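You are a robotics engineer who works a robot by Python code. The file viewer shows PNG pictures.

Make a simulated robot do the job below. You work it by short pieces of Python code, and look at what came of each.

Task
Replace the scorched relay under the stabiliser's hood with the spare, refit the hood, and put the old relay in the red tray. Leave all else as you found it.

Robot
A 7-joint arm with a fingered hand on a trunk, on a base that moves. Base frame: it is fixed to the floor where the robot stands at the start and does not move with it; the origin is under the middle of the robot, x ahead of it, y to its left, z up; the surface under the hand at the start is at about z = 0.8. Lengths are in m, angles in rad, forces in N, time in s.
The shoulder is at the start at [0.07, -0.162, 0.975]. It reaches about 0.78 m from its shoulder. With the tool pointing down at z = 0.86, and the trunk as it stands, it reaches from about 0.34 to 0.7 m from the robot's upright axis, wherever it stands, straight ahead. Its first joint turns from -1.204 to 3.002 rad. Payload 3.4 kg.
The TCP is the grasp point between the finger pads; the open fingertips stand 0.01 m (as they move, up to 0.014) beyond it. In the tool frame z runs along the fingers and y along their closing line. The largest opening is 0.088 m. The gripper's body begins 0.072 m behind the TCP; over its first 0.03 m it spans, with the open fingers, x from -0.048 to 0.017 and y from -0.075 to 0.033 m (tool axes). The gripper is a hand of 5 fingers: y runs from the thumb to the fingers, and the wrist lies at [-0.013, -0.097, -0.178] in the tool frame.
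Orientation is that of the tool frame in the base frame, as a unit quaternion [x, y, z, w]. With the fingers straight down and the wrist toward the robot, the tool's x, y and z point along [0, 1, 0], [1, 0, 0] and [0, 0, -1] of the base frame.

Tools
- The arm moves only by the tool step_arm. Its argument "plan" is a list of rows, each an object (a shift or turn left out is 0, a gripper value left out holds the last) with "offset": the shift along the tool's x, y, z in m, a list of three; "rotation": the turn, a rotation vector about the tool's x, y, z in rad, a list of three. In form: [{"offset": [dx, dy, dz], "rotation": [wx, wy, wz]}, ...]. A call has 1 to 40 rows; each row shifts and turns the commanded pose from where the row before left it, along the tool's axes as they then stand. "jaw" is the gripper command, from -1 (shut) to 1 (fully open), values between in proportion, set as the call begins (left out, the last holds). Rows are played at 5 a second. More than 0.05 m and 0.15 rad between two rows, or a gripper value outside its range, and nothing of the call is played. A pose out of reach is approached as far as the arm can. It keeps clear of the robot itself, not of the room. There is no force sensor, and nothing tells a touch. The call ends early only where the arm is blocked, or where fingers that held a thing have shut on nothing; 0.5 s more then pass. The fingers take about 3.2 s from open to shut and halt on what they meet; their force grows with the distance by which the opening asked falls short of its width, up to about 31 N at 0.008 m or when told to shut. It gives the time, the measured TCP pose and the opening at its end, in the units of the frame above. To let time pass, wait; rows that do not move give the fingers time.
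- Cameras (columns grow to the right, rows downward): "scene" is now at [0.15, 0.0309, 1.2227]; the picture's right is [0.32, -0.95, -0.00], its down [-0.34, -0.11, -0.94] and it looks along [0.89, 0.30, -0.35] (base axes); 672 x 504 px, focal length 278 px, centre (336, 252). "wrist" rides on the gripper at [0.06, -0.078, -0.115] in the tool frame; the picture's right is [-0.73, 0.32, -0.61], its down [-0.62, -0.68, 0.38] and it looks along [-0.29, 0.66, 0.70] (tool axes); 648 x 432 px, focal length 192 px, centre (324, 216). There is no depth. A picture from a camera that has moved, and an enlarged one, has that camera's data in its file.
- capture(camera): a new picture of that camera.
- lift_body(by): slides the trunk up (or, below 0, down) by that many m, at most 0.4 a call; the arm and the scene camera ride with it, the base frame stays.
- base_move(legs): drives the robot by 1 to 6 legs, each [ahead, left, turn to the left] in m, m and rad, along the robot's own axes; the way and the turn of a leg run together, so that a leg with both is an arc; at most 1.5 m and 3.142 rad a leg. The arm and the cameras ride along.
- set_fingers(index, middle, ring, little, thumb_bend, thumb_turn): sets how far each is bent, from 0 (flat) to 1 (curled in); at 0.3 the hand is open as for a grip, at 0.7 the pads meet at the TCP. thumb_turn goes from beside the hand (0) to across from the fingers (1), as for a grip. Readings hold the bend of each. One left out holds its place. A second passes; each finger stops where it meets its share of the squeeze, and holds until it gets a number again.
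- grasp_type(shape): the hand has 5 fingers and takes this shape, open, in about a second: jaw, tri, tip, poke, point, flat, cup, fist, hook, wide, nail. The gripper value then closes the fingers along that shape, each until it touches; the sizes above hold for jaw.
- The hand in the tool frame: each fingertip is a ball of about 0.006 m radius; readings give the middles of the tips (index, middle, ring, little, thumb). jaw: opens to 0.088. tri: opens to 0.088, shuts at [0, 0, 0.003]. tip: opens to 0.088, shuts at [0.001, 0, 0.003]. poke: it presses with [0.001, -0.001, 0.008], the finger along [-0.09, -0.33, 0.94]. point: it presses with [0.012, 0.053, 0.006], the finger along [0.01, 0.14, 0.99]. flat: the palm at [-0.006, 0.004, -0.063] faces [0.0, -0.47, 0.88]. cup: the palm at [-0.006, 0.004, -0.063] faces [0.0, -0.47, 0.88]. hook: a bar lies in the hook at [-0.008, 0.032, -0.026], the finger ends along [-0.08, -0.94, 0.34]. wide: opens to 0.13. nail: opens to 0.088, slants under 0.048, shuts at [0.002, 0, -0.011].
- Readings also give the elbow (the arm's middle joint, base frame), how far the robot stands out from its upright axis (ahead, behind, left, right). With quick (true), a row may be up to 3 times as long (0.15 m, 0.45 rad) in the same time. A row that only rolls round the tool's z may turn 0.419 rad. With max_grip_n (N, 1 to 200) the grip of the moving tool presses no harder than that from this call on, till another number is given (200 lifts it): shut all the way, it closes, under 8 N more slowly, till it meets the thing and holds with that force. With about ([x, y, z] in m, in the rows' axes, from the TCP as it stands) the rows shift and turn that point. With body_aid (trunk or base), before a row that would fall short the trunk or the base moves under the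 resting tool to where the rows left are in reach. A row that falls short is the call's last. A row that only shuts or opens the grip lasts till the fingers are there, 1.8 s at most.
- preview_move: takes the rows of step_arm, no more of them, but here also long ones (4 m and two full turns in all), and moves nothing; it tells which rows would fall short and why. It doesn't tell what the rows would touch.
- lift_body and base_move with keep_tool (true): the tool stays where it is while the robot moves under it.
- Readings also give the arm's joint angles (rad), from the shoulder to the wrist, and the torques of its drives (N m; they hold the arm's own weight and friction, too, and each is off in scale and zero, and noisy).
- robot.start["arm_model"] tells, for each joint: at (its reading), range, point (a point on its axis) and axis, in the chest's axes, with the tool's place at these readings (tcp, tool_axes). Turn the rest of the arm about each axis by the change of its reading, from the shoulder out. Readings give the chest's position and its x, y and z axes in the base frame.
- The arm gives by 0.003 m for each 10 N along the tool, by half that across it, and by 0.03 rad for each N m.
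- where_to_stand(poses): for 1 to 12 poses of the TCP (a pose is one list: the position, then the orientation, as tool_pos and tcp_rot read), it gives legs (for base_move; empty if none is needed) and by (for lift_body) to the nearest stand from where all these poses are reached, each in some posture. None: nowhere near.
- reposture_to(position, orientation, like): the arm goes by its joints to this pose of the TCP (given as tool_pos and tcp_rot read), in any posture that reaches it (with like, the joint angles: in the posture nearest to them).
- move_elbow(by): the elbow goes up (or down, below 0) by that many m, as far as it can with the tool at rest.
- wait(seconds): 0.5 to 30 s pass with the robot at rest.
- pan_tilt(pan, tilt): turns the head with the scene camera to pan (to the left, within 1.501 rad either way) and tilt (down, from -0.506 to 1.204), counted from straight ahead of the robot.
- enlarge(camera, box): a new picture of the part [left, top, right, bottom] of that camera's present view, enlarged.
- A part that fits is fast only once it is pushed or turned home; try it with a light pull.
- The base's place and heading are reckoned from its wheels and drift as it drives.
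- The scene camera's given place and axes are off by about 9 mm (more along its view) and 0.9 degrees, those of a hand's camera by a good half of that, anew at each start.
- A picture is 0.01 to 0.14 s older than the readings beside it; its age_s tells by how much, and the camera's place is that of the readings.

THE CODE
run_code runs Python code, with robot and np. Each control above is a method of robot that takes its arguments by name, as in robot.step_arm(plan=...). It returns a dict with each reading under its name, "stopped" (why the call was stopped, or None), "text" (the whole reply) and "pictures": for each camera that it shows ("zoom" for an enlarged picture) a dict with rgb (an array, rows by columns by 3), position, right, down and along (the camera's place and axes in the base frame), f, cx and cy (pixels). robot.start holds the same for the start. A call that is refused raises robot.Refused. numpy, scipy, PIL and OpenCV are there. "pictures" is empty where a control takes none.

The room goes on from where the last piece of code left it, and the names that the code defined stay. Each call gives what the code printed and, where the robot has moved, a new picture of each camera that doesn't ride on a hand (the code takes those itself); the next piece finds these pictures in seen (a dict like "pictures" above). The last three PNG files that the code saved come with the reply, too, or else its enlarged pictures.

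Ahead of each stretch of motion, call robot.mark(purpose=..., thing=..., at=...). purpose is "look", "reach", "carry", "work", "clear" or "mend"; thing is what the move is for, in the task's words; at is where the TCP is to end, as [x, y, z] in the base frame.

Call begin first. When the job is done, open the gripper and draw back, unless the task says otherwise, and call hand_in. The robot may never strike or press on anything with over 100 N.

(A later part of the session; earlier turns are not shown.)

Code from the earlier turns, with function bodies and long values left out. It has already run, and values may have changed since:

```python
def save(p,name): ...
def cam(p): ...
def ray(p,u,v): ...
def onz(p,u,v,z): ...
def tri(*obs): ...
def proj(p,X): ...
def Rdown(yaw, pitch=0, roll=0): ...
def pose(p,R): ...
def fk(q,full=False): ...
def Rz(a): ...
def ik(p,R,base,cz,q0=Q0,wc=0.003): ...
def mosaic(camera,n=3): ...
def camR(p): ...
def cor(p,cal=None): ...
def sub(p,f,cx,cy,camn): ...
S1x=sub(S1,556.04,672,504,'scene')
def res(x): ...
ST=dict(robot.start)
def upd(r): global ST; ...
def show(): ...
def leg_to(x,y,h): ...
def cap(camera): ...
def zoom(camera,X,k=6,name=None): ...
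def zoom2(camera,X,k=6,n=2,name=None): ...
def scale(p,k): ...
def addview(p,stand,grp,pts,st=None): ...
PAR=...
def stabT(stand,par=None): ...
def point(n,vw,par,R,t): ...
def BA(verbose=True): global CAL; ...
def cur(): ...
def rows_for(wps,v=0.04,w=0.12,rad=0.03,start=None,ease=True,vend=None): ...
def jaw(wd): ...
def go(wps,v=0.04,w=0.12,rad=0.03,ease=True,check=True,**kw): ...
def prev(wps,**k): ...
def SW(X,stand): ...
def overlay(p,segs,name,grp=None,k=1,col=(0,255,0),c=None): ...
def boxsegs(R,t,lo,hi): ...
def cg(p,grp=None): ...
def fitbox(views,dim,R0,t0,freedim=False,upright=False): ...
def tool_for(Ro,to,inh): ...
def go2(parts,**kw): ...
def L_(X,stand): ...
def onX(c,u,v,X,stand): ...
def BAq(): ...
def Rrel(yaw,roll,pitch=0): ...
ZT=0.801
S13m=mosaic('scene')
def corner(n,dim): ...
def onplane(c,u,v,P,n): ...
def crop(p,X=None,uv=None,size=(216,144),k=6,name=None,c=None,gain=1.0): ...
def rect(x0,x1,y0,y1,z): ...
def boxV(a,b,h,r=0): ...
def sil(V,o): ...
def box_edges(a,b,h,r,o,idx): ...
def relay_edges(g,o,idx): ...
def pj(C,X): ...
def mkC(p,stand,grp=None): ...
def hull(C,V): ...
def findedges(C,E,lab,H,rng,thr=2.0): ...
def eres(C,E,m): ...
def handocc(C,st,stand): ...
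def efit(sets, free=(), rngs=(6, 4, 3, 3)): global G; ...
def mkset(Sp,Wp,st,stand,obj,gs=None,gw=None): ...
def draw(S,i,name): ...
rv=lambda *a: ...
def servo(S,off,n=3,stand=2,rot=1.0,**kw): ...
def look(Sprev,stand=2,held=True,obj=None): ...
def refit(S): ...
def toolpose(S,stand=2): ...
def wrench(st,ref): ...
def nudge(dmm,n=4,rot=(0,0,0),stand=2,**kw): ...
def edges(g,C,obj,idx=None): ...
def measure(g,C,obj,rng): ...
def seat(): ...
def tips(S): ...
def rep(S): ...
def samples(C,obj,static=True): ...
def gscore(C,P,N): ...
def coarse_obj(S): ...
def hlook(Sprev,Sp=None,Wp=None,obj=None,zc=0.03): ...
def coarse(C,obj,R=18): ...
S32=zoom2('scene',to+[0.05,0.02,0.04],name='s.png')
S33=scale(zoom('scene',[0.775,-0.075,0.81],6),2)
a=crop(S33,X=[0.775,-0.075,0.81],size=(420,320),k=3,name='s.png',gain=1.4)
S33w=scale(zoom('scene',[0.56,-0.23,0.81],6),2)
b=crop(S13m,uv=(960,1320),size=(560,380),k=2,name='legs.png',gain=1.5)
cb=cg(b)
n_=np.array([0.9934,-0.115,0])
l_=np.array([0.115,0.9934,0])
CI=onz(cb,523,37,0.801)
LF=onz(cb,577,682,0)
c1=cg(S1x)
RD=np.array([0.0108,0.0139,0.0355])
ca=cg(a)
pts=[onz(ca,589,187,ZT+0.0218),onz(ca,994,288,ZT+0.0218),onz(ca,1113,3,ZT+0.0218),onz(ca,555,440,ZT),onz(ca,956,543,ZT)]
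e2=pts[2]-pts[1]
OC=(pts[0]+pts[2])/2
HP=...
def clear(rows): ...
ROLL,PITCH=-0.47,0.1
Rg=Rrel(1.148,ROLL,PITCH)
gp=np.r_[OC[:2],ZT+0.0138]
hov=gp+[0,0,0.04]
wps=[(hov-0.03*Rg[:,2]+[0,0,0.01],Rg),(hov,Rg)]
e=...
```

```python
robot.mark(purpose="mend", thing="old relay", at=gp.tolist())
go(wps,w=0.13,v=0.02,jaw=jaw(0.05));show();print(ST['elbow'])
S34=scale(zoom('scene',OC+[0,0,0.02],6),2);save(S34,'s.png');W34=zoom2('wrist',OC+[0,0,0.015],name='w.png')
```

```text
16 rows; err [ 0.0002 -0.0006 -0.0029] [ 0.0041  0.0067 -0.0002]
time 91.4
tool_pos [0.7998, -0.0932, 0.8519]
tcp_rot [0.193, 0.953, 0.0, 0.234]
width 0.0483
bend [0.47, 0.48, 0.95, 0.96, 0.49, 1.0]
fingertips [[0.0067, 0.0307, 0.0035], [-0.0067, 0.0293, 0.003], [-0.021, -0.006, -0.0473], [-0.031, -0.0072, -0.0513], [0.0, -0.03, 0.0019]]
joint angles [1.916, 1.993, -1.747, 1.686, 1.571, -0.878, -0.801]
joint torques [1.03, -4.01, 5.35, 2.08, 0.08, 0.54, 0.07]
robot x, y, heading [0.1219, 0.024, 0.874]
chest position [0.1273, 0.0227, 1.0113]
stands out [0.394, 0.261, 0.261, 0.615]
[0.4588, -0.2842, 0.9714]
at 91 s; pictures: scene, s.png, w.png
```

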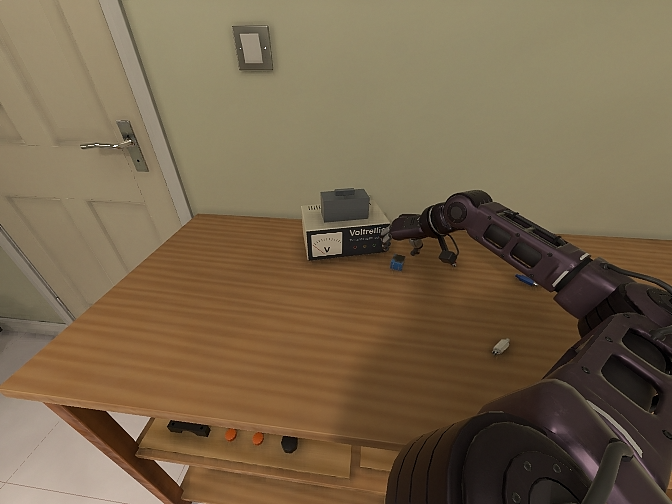

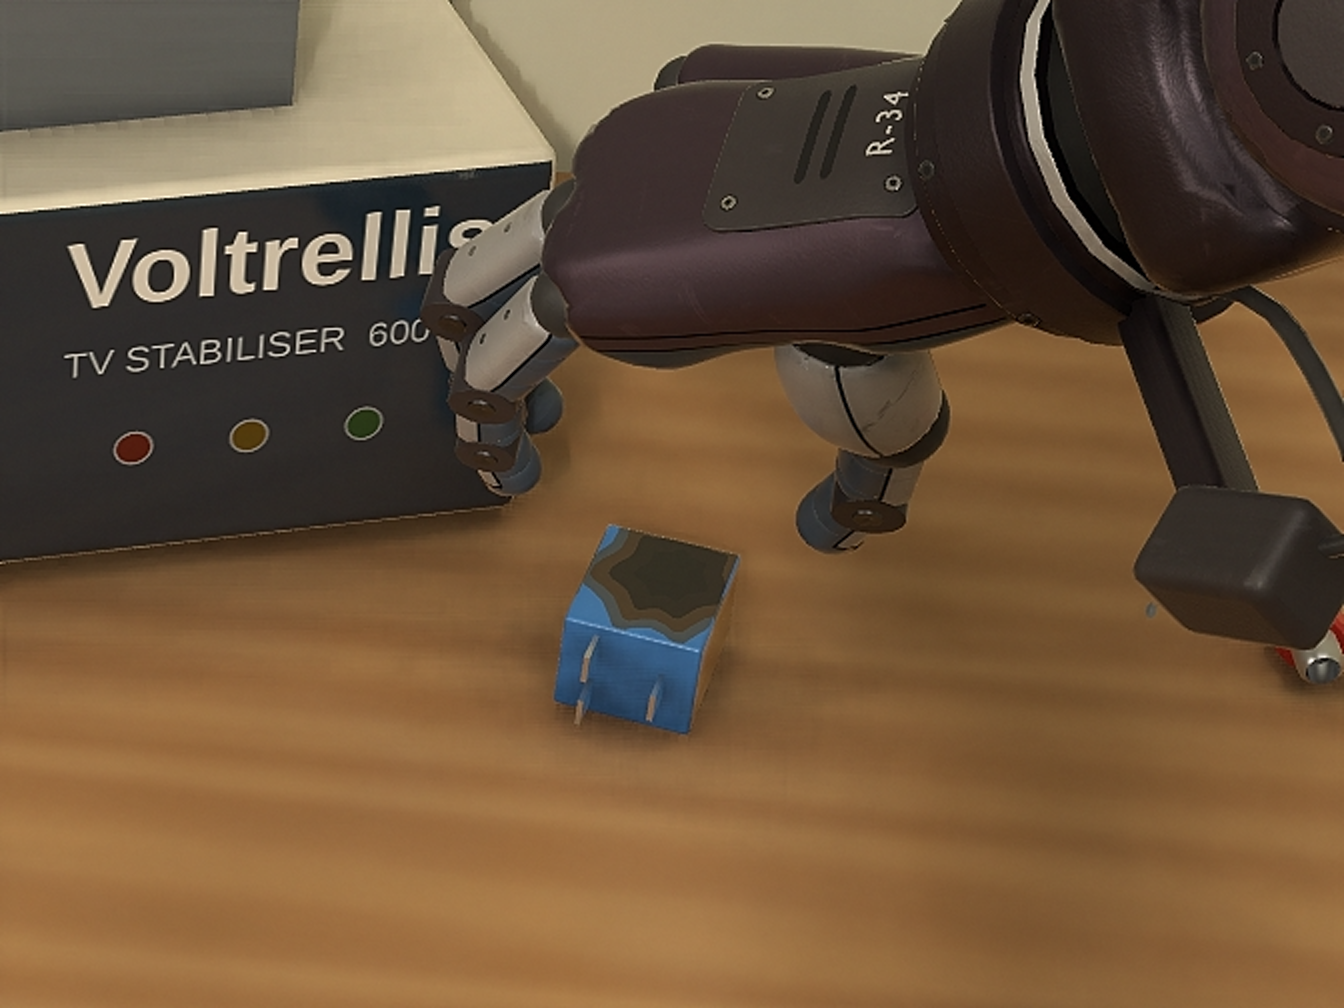

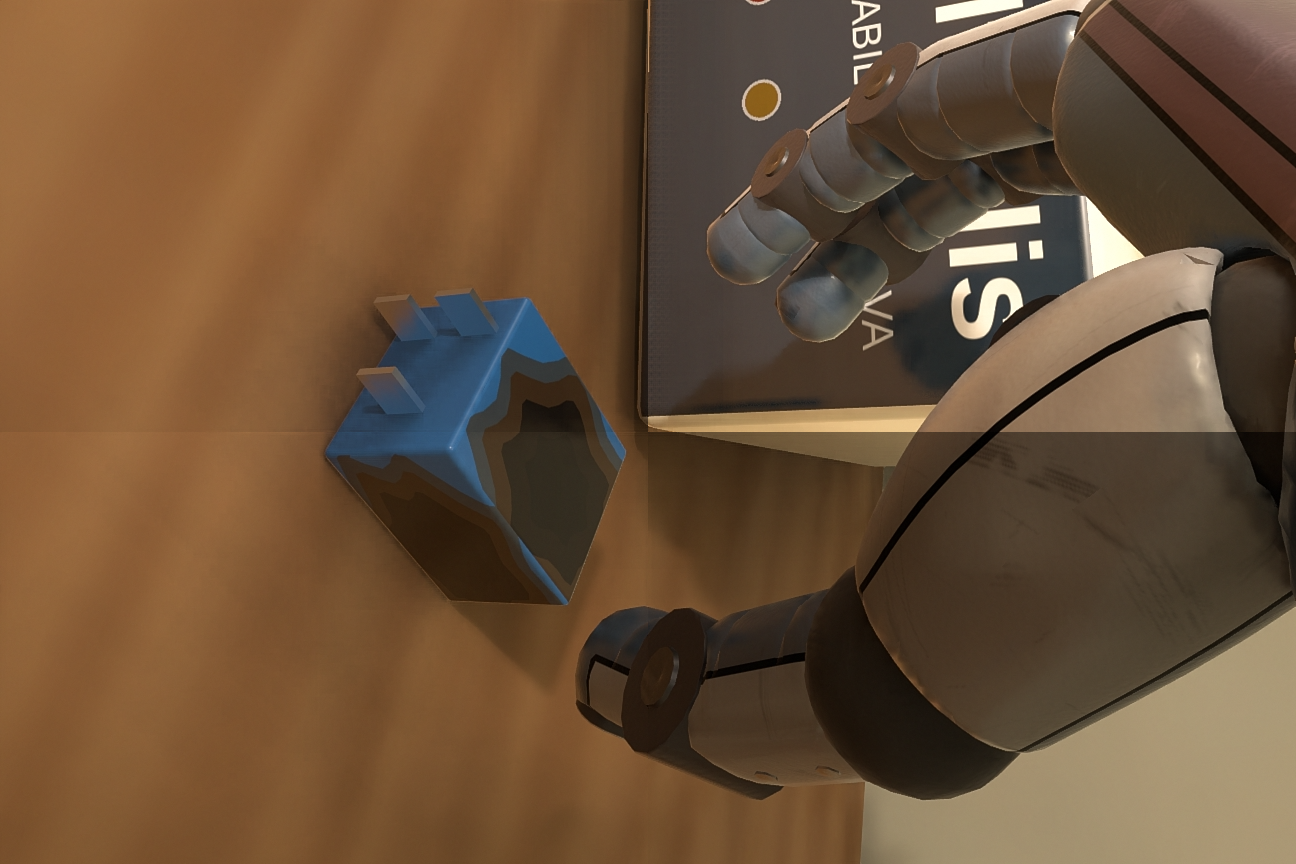

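```python
Rl0=Rz(1.148-np.pi/2)@rv(0,np.pi/2,0);t0=np.r_[OC[:2],ZT+0.011]-Rl0@[0,0,0.018]
Rl,tl,_=fitbox([(cg(W34),dict(FBL=(528,296),FBR=(450,446),BBR=(323,455),FTL=(628,455),FTR=(569,606),BTR=(450,601)))],RD,Rl0,t0,upright=True)
cen=tl+Rl@[0,0,0.0178];print(cen,np.arctan2(Rl[1,1],Rl[0,1]))
assert np.linalg.norm(cen-np.r_[OC[:2],ZT+0.011])<0.006
gp=cen+[0,0,0.003];gp[:2]-=(Rg@[0,0,0.003])[:2]
go([(gp,Rg)],v=0.012);show()
S35=scale(zoom('scene',OC+[0,0,0.02],6),2);W35=zoom2('wrist',OC+[0,0,0.0])
p,R=cur();zt_=(np.array(ST['fingertips'])@R.T+p)[:,2]-cen[2];print(zt_)
if abs(zt_[4])<0.004:
    upd(robot.step_arm(plan=[{}],jaw=-1,max_grip_n=12));show()
ST36=ST
S36=scale(zoom('scene',OC+[0,0,0.02],6),2);save(S36,'s.png');W36=zoom2('wrist',OC+[0,0,0.0],name='w.png')
```

```text
fit res [ 2.6  0.1  0.2  4.9  0.1 -0.9 -0.2 -4.3 -0.5  0.4 -1.  -0. ]
[ 0.8022 -0.0949  0.81  ] 1.1520199507367954
6 rows; err [0.0006 0.0002 0.0002] [-0.0013 -0.0006 -0.0015]
time 93.0
tool_pos [0.8015, -0.0945, 0.8132]
tcp_rot [0.193, 0.952, -0.002, 0.238]
width 0.0483
bend [0.47, 0.48, 0.95, 0.96, 0.49, 1.0]
fingertips [[0.0067, 0.0307, 0.0035], [-0.0067, 0.0293, 0.003], [-0.021, -0.006, -0.0473], [-0.031, -0.0072, -0.0513], [0.0, -0.03, 0.0019]]
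joint angles [1.948, 2.005, -1.892, 1.67, 1.555, -0.761, -0.831]
joint torques [0.76, -5.42, 5.19, 2.2, 0.03, 0.52, 0.08]
robot x, y, heading [0.1219, 0.024, 0.874]
chest position [0.1273, 0.0227, 1.0116]
stands out [0.394, 0.261, 0.261, 0.617]
[-0.0003  0.0061  0.0541  0.0621 -0.0012]
time 95.2
tool_pos [0.8014, -0.0943, 0.8134]
tcp_rot [0.192, 0.952, -0.003, 0.238]
width 0.023
bend [0.61, 0.6, 0.99, 1.0, 0.6, 1.0]
fingertips [[0.0074, 0.0155, 0.0031], [-0.0066, 0.0169, 0.0027], [-0.0213, -0.0053, -0.0509], [-0.0302, -0.0064, -0.0561], [-0.0011, -0.019, 0.0025]]
joint angles [1.946, 2.005, -1.892, 1.672, 1.555, -0.761, -0.829]
joint torques [1.5, -4.99, 5.24, 2.1, 0.12, 0.48, 0.04]
robot x, y, heading [0.1219, 0.024, 0.874]
chest position [0.1272, 0.0227, 1.0116]
stands out [0.387, 0.261, 0.261, 0.617]
at 95 s; pictures: scene, s.png, w.png
```

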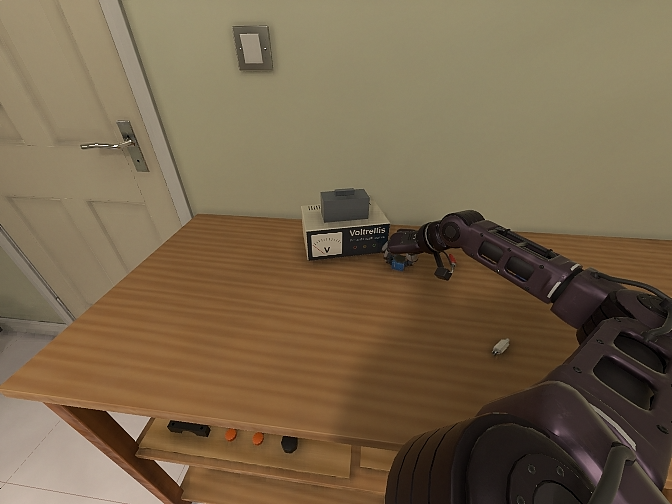

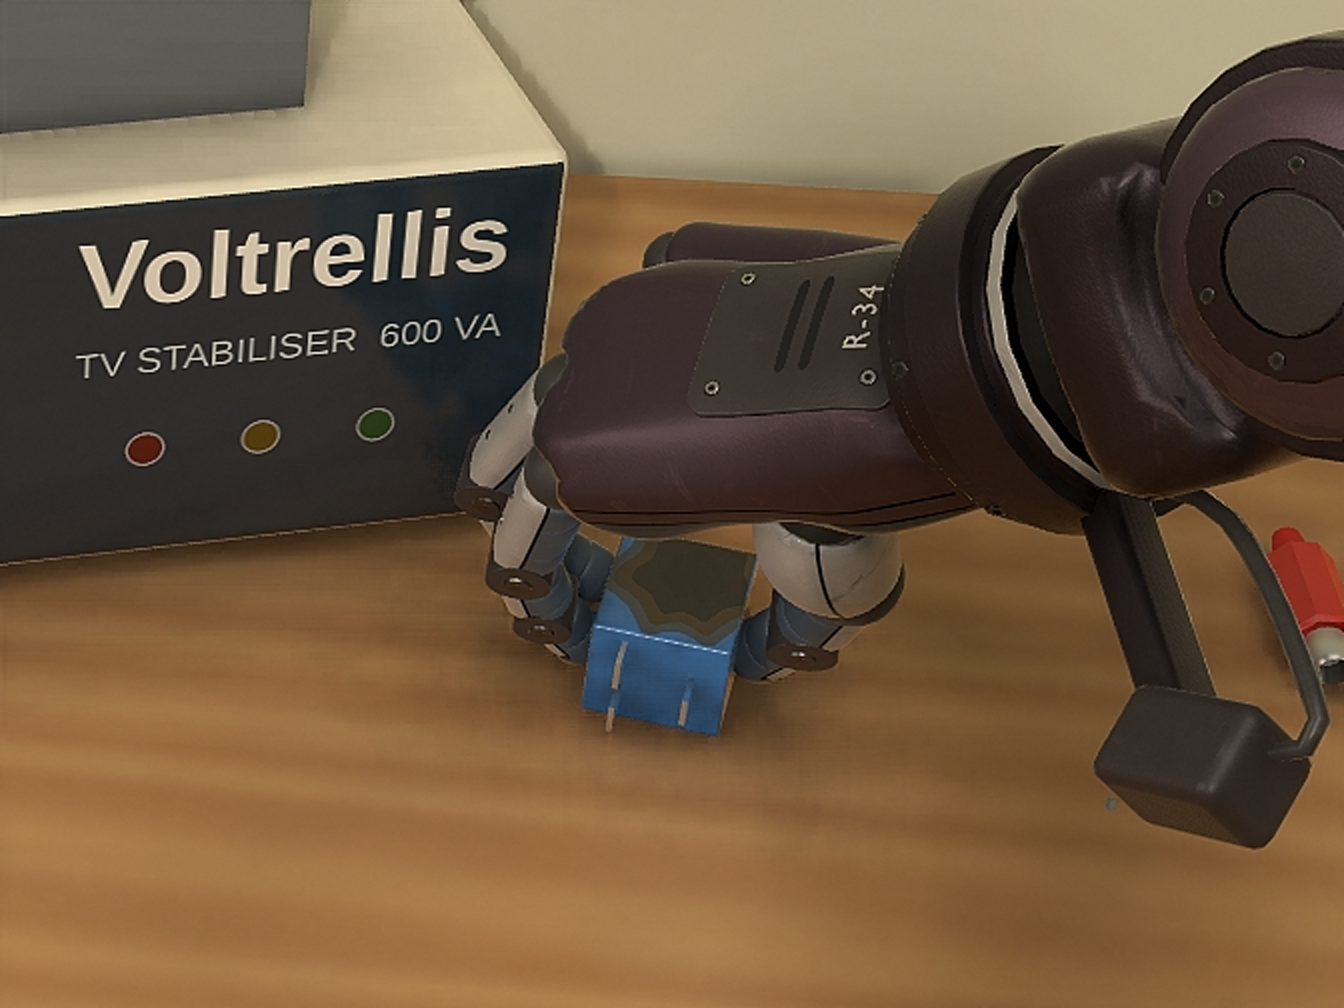

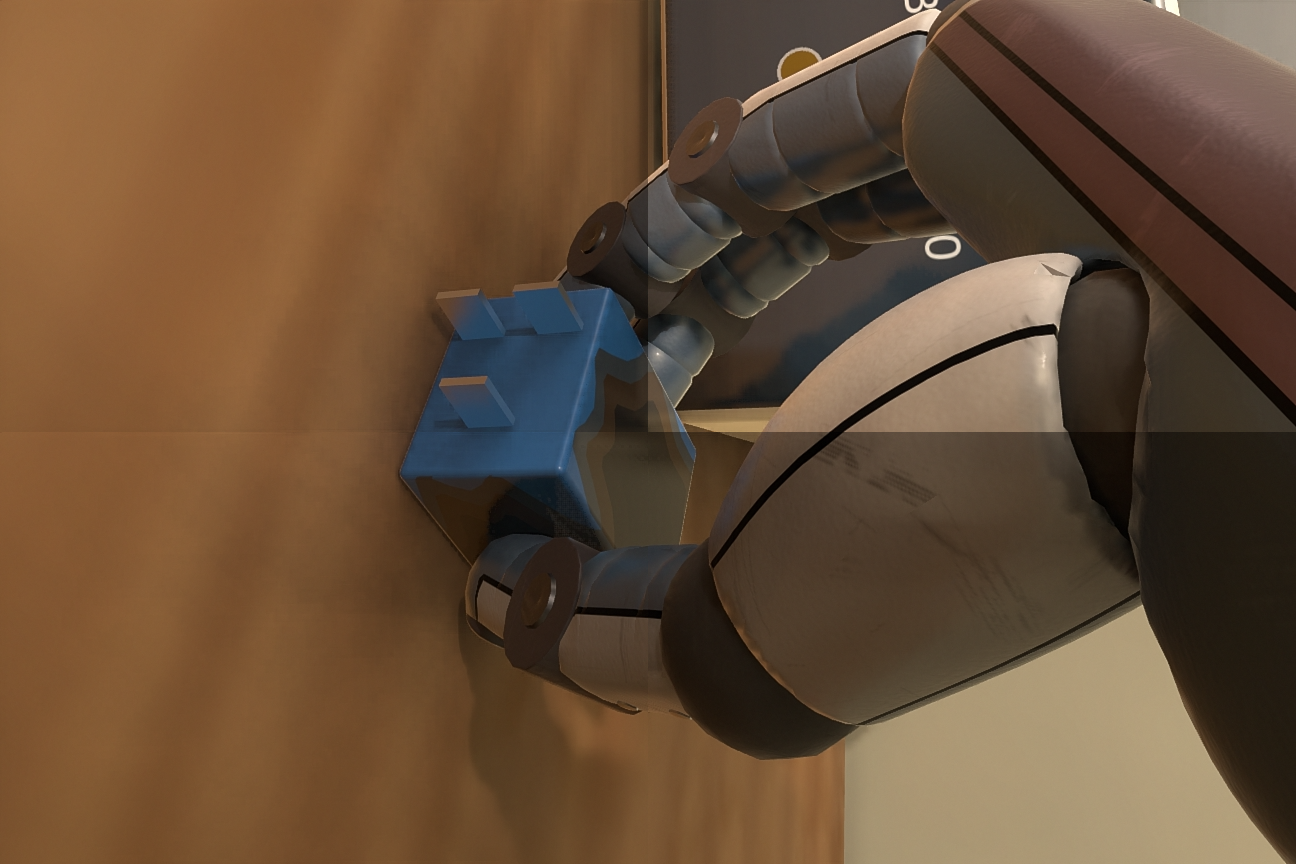

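```python
p,R=cur()
robot.mark(purpose="carry", thing="old relay", at=[0.767,-0.838,0.818])
wps=[(p+[-0.005,-0.003,0.06],R),(np.array([0.80,-0.17,0.91]),Rrel(0.3,ROLL,PITCH))]
print(clear(rows_for(wps,v=0.025)))
go(wps,v=0.025);show();print(ST['elbow'])
assert ST['width']>0.018 and not ST['stopped']
L=leg_to(0.128,-0.254,0.33);print(L)
upd(robot.base_move(legs=[L]));show();print(ST['elbow'])
ST37=ST
S37=zoom2('scene',[0.72,-0.83,0.85],name='s.png');W37=mosaic('wrist');save(W37,'w.png')
```

```text
[[0.016 0.018 0.022 0.022 0.023 0.028 0.037 0.036 0.042 0.051 0.059 0.064]
 [0.804 0.822 0.843 0.856 0.862 0.867 0.872 0.877 0.882 0.886 0.89  0.891]]
12 rows; err [0.0013 0.001  0.0004] [-0.0037 -0.0023 -0.0022]
time 98.1
tool_pos [0.8013, -0.169, 0.9104]
tcp_rot [0.568, 0.788, -0.1, 0.218]
width 0.023
bend [0.61, 0.61, 1.0, 1.0, 0.58, 1.0]
fingertips [[0.0074, 0.0155, 0.0031], [-0.0066, 0.0169, 0.0027], [-0.0215, -0.005, -0.0537], [-0.0312, -0.0071, -0.0585], [0.0002, -0.0191, 0.002]]
joint angles [1.709, 1.969, -1.457, 1.824, 0.911, -1.26, 0.264]
joint torques [1.81, -2.0, 5.45, 1.24, -0.36, 0.23, 0.02]
robot x, y, heading [0.1219, 0.024, 0.874]
chest position [0.1273, 0.0226, 1.0118]
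stands out [0.33, 0.261, 0.261, 0.67]
[0.4616, -0.2861, 1.0027]
[-0.1542970917552716, -0.2354761380922342, -0.544]
time 100.3
tool_pos [0.6065, -0.7621, 0.9102]
tcp_rot [0.757, 0.608, -0.155, 0.184]
width 0.0214
bend [0.6, 0.6, 1.0, 1.0, 0.59, 1.0]
fingertips [[0.0075, 0.0161, 0.0044], [-0.0079, 0.0172, 0.0033], [-0.0205, -0.0028, -0.0551], [-0.0312, -0.0052, -0.0591], [0.0002, -0.0191, 0.002]]
joint angles [1.709, 1.967, -1.461, 1.822, 0.911, -1.257, 0.262]
joint torques [1.32, -1.26, 5.34, 1.73, -0.44, 0.25, 0.04]
robot x, y, heading [0.1265, -0.2459, 0.33]
chest position [0.1286, -0.2503, 1.0116]
stands out [0.33, 0.261, 0.261, 0.671]
[0.2603, -0.6881, 1.0009]
at 100 s; pictures: scene, s.png, w.png
```

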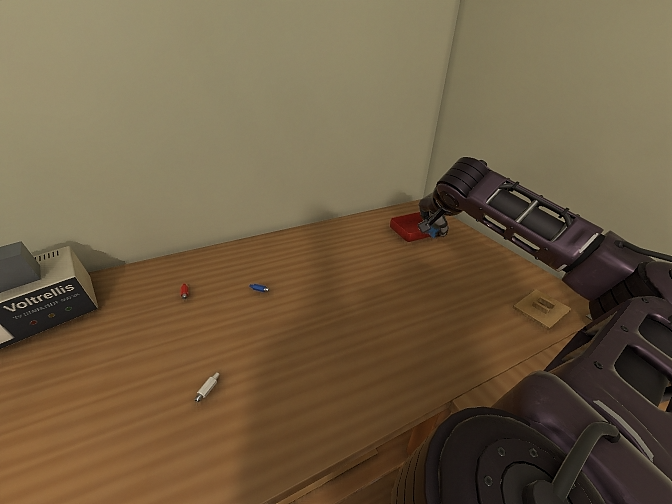

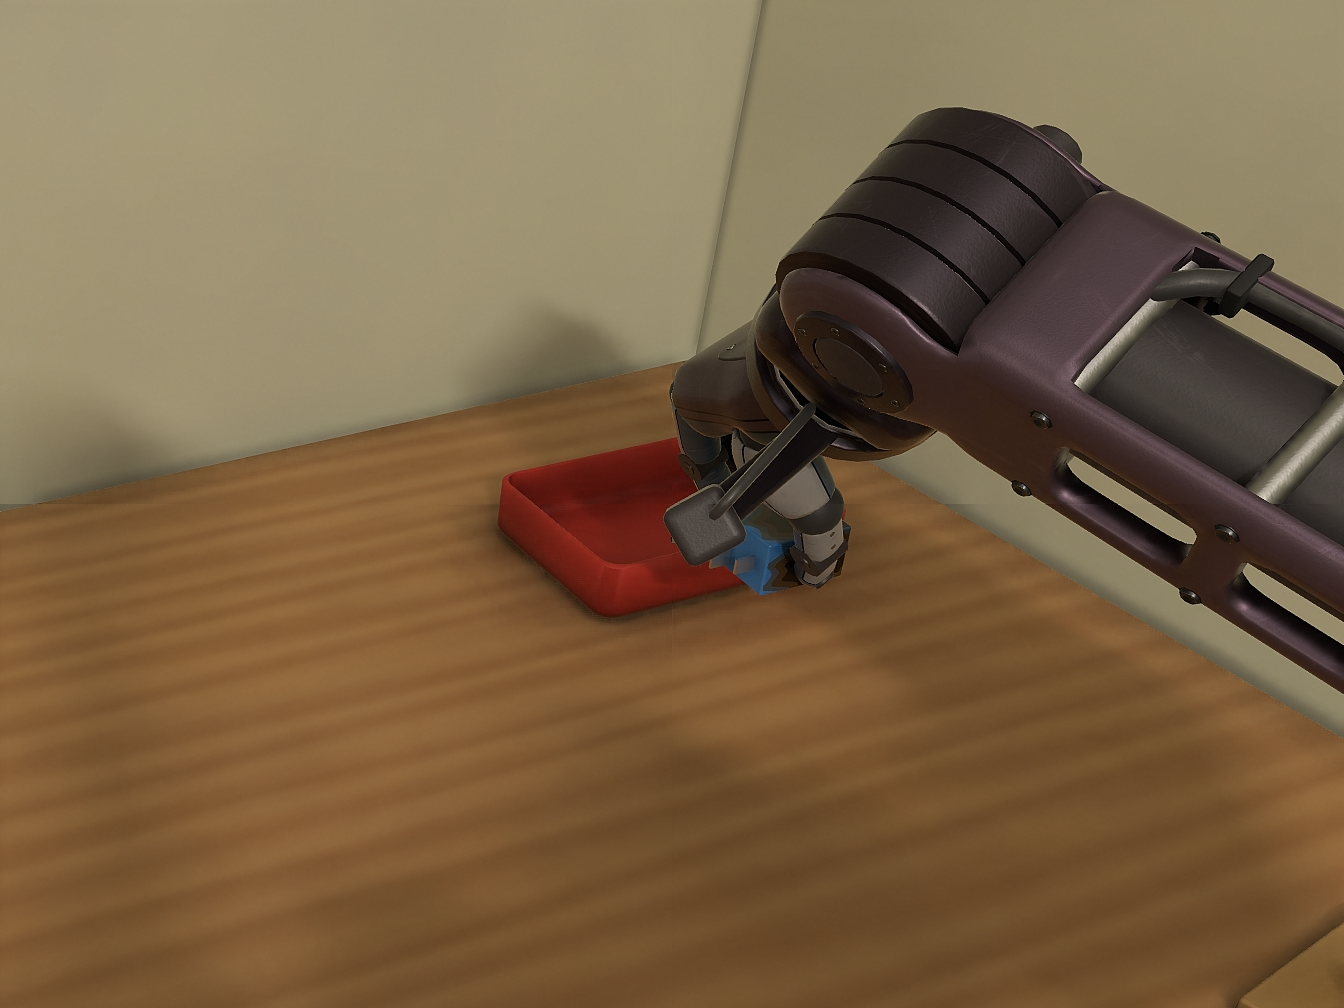

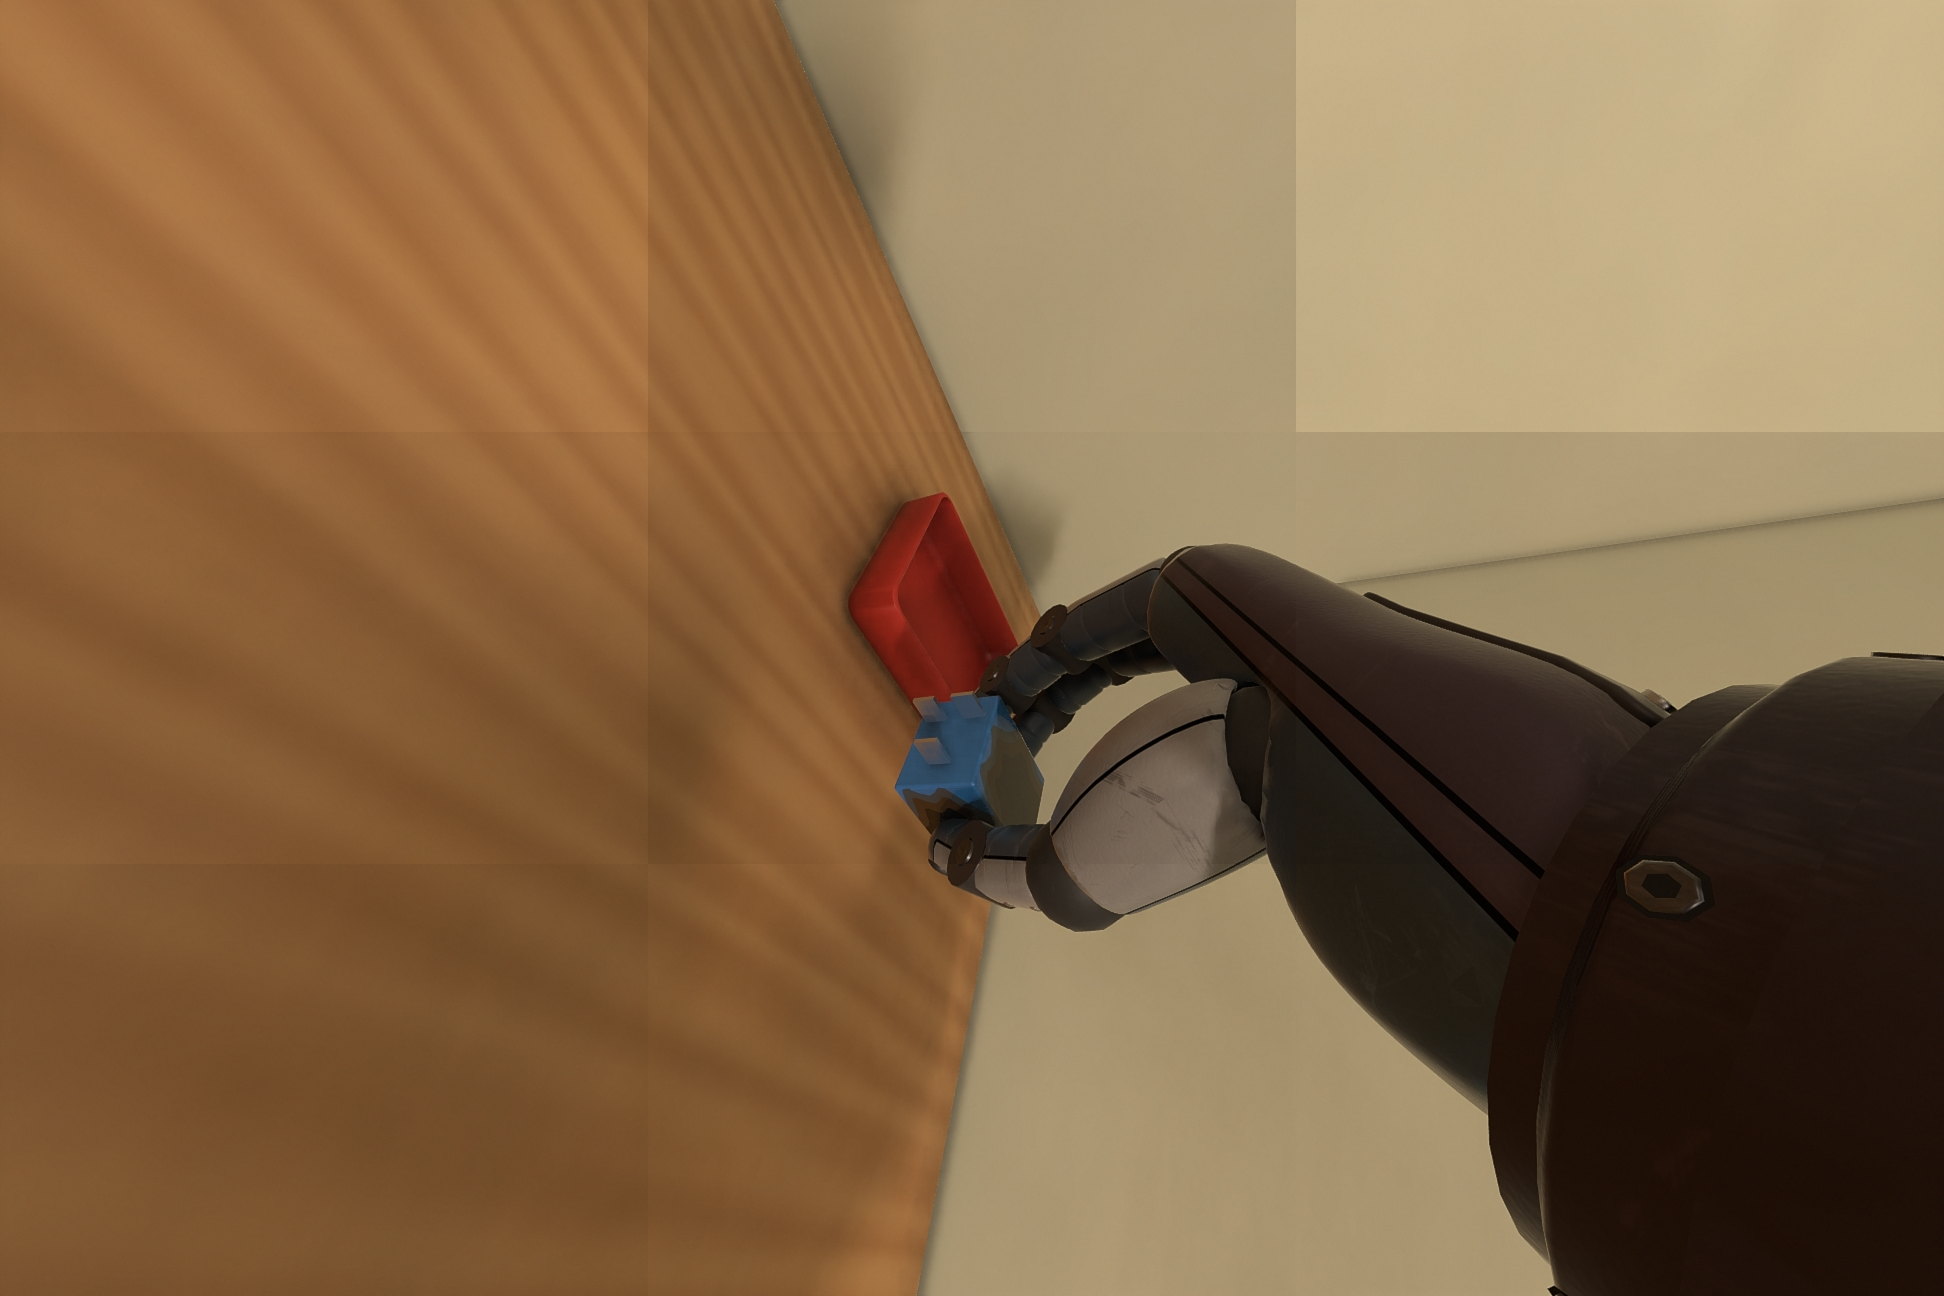

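```python
c=cg(S37);cw=cg(W37)
A=onz(c,606,570,0.826);B=onz(c,497,475,0.826);print(A,B,onz(c,677,438,0.826),onz(cw,893,600,0.826),onz(cw,944,486,0.826),tri((c,606,570),(cw,893,600)),tri((c,497,475),(cw,944,486)))
u=(B-A)/np.linalg.norm(B-A);v=np.array([u[1],-u[0],0]);print(u,np.linalg.norm(B-A))
for du,dv,pitch,yaw in [(0.049,0.042,0.2,-0.25),(0.049,0.045,0.2,-0.25),(0.049,0.045,0.25,-0.25),(0.049,0.042,0.15,-0.2)]:
    P=A+du*u+dv*v;P[2]=0.818;R=Rrel(yaw,ROLL,pitch)
    q,e,mg,el=ik(P,R,(0.1286,-0.2503,0.33),1.0116,np.array([1.2,1.5,-1.4,0.7,1.0,-0.8,0.1]));print(P,pitch,q.round(2),round(e,4))
    prev([(P+[0,0,0.06],R),(P,R)],v=0.025)
```

```text
[ 0.7175 -0.7933  0.826 ] [ 0.8151 -0.8107  0.826 ] [ 0.7973 -0.9178  0.826 ] [ 0.7148 -0.7974  0.826 ] [ 0.8135 -0.8084  0.826 ] (array([ 0.7558, -0.8362,  0.7915]), array([0.001, 0.001])) (array([ 0.8124, -0.8079,  0.8273]), array([0.0007, 0.0007]))
[ 0.9845 -0.1752  0.    ] 0.09903717092721905
[ 0.7584 -0.8433  0.818 ] 0.2 [ 1.1   1.41 -1.18  0.76  1.15 -0.59 -0.06] 0.0
every row is in reach
fingertips at the last pose, as now bent (base frame): [[0.775, -0.84, 0.814], [0.773, -0.853, 0.822], [0.746, -0.833, 0.875], [0.741, -0.84, 0.882], [0.74, -0.84, 0.813]]
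[ 0.7579 -0.8462  0.818 ] 0.2 [ 1.1   1.41 -1.17  0.73  1.17 -0.59 -0.09] 0.0
every row is in reach
fingertips at the last pose, as now bent (base frame): [[0.775, -0.843, 0.814], [0.772, -0.856, 0.822], [0.745, -0.836, 0.875], [0.741, -0.843, 0.882], [0.739, -0.843, 0.813]]
[ 0.7579 -0.8462  0.818 ] 0.25 [ 1.05  1.44 -1.18  0.79  1.17 -0.52 -0.03] 0.0
every row is in reach
fingertips at the last pose, as now bent (base frame): [[0.775, -0.843, 0.815], [0.772, -0.856, 0.822], [0.743, -0.836, 0.874], [0.738, -0.843, 0.882], [0.739, -0.844, 0.812]]
[ 0.7584 -0.8433  0.818 ] 0.15 [ 1.13  1.38 -1.15  0.68  1.22 -0.64 -0.22] 0.0
every row is in reach
fingertips at the last pose, as now bent (base frame): [[0.775, -0.84, 0.813], [0.773, -0.853, 0.821], [0.748, -0.834, 0.875], [0.744, -0.841, 0.883], [0.739, -0.841, 0.813]]
at 100 s; pictures: scene
```

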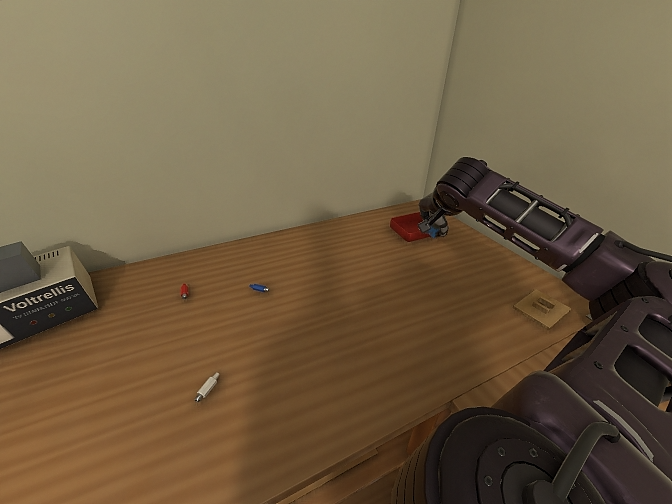

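```python
P=A+0.05*u+0.047*v;P[2]=0.817;Rt_=Rrel(-0.22,ROLL,0.17)
robot.mark(purpose="carry", thing="old relay", at=P.tolist())
go([(P+[0,0,0.075],Rt_),(P+[0,0,0.03],Rt_)],v=0.028);show()
S38=scale(zoom('scene',P+[0,0,0.02],6),2);save(S38,'s.png');W38=zoom2('wrist',P+[0,0,0.01],name='w.png')
```

```text
10 rows; err [-0.0007  0.0035 -0.0015] [-0.0015  0.0001 -0.0006]
time 103.1
tool_pos [0.7578, -0.8449, 0.8455]
tcp_rot [0.744, 0.621, -0.13, 0.21]
width 0.0213
bend [0.6, 0.6, 1.0, 1.0, 0.6, 1.0]
fingertips [[0.0075, 0.0161, 0.0044], [-0.0079, 0.0172, 0.0033], [-0.0205, -0.0028, -0.0551], [-0.0312, -0.0052, -0.0591], [-0.0015, -0.019, 0.0024]]
joint angles [1.496, 1.431, -1.559, 0.747, 1.25, -0.656, -0.155]
joint torques [7.08, 1.73, 3.55, 0.85, -0.12, 0.5, 0.05]
robot x, y, heading [0.1266, -0.246, 0.33]
chest position [0.1292, -0.2492, 1.0129]
stands out [0.445, 0.261, 0.261, 0.799]
at 103 s; pictures: scene, s.png, w.png
```

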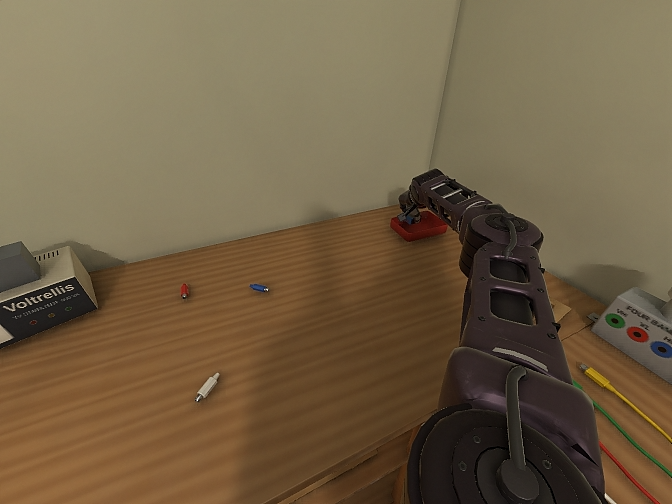

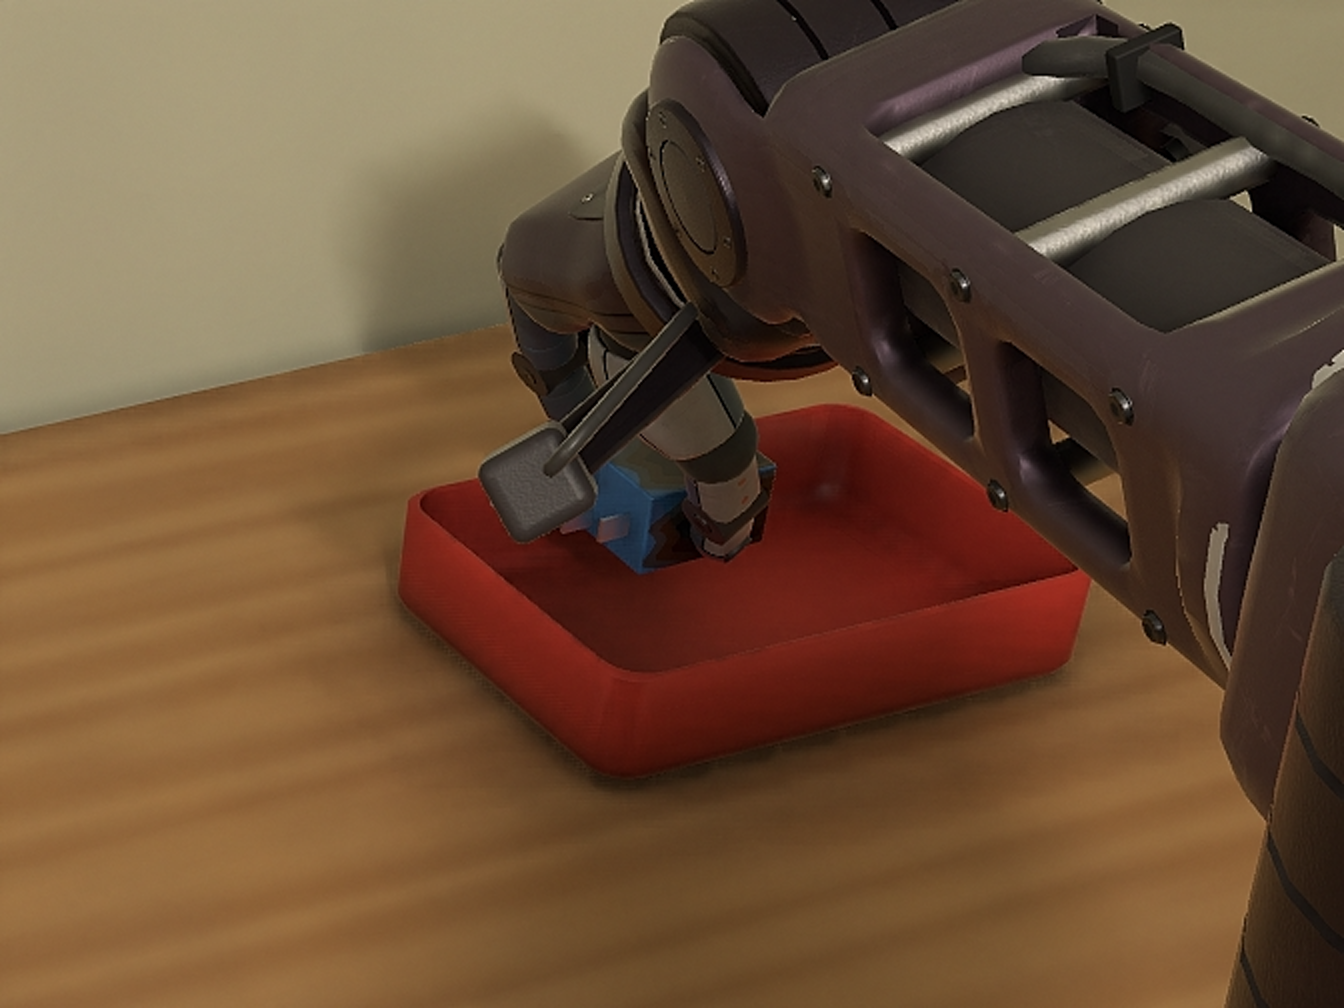

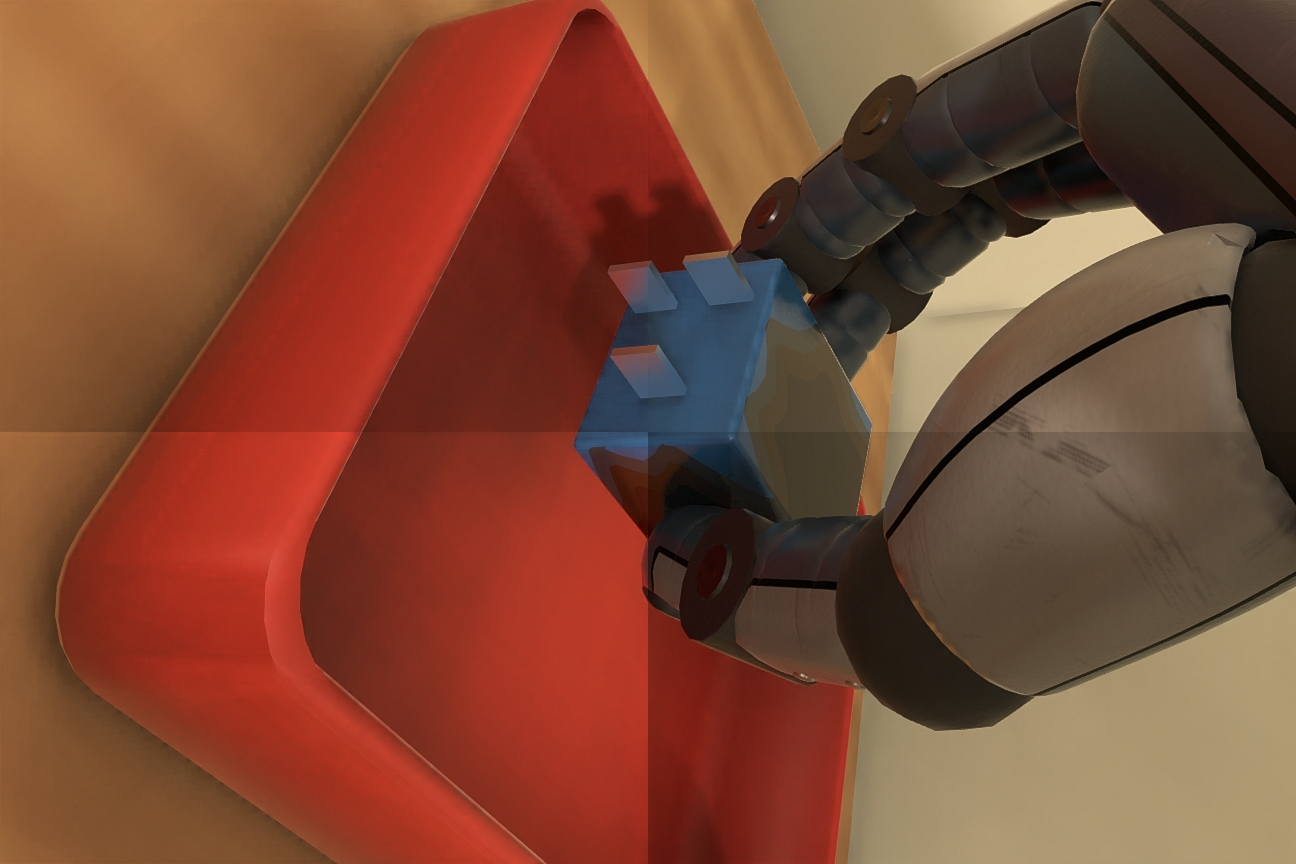

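```python
cw=cg(W38);p,R=cur()
for uv in [(570,22),(312,530),(316,665),(545,862),(612,22),(730,250)]:
    X=onz(cw,*uv,0.826)-p;print(round(X@u,4),round(X@v,4))
TREF=np.array(ST['joint torques'])
tg=np.r_[p[:2]+0.001*u[:2],0.8165]
go2([([(tg+[0,0,0.006],R)],dict(v=0.008,ease=False)),([(tg,R)],dict(v=0.0031,ease=False))]);show();print(wrench(ST,TREF))
S39=scale(zoom('scene',P+[0,0,0.02],6),2);save(S39,'s.png');W39=zoom2('wrist',P+[0,0,0.0],name='w.png')
```

```text
0.0353 -0.0445
-0.0447 -0.042
-0.0532 -0.0341
-0.0519 0.0106
0.046 -0.0374
0.0471 0.012
5 rows; err [ 0.0008 -0.002   0.0025] [0. 0. 0.]
time 104.4
tool_pos [0.7596, -0.8471, 0.819]
tcp_rot [0.744, 0.621, -0.13, 0.21]
width 0.0213
bend [0.6, 0.6, 1.0, 1.0, 0.6, 1.0]
fingertips [[0.0075, 0.0161, 0.0044], [-0.0079, 0.0172, 0.0033], [-0.0205, -0.0028, -0.0551], [-0.0312, -0.0052, -0.0591], [-0.0017, -0.019, 0.0018]]
joint angles [1.401, 1.403, -1.578, 0.698, 1.318, -0.567, -0.147]
joint torques [6.11, 3.55, 3.15, 0.82, 0.04, 0.51, 0.02]
robot x, y, heading [0.1266, -0.2461, 0.33]
chest position [0.129, -0.249, 1.013]
stands out [0.446, 0.261, 0.261, 0.8]
[-0.1989 -0.6658 -0.822 ]
at 104 s; pictures: scene, s.png, w.png
```

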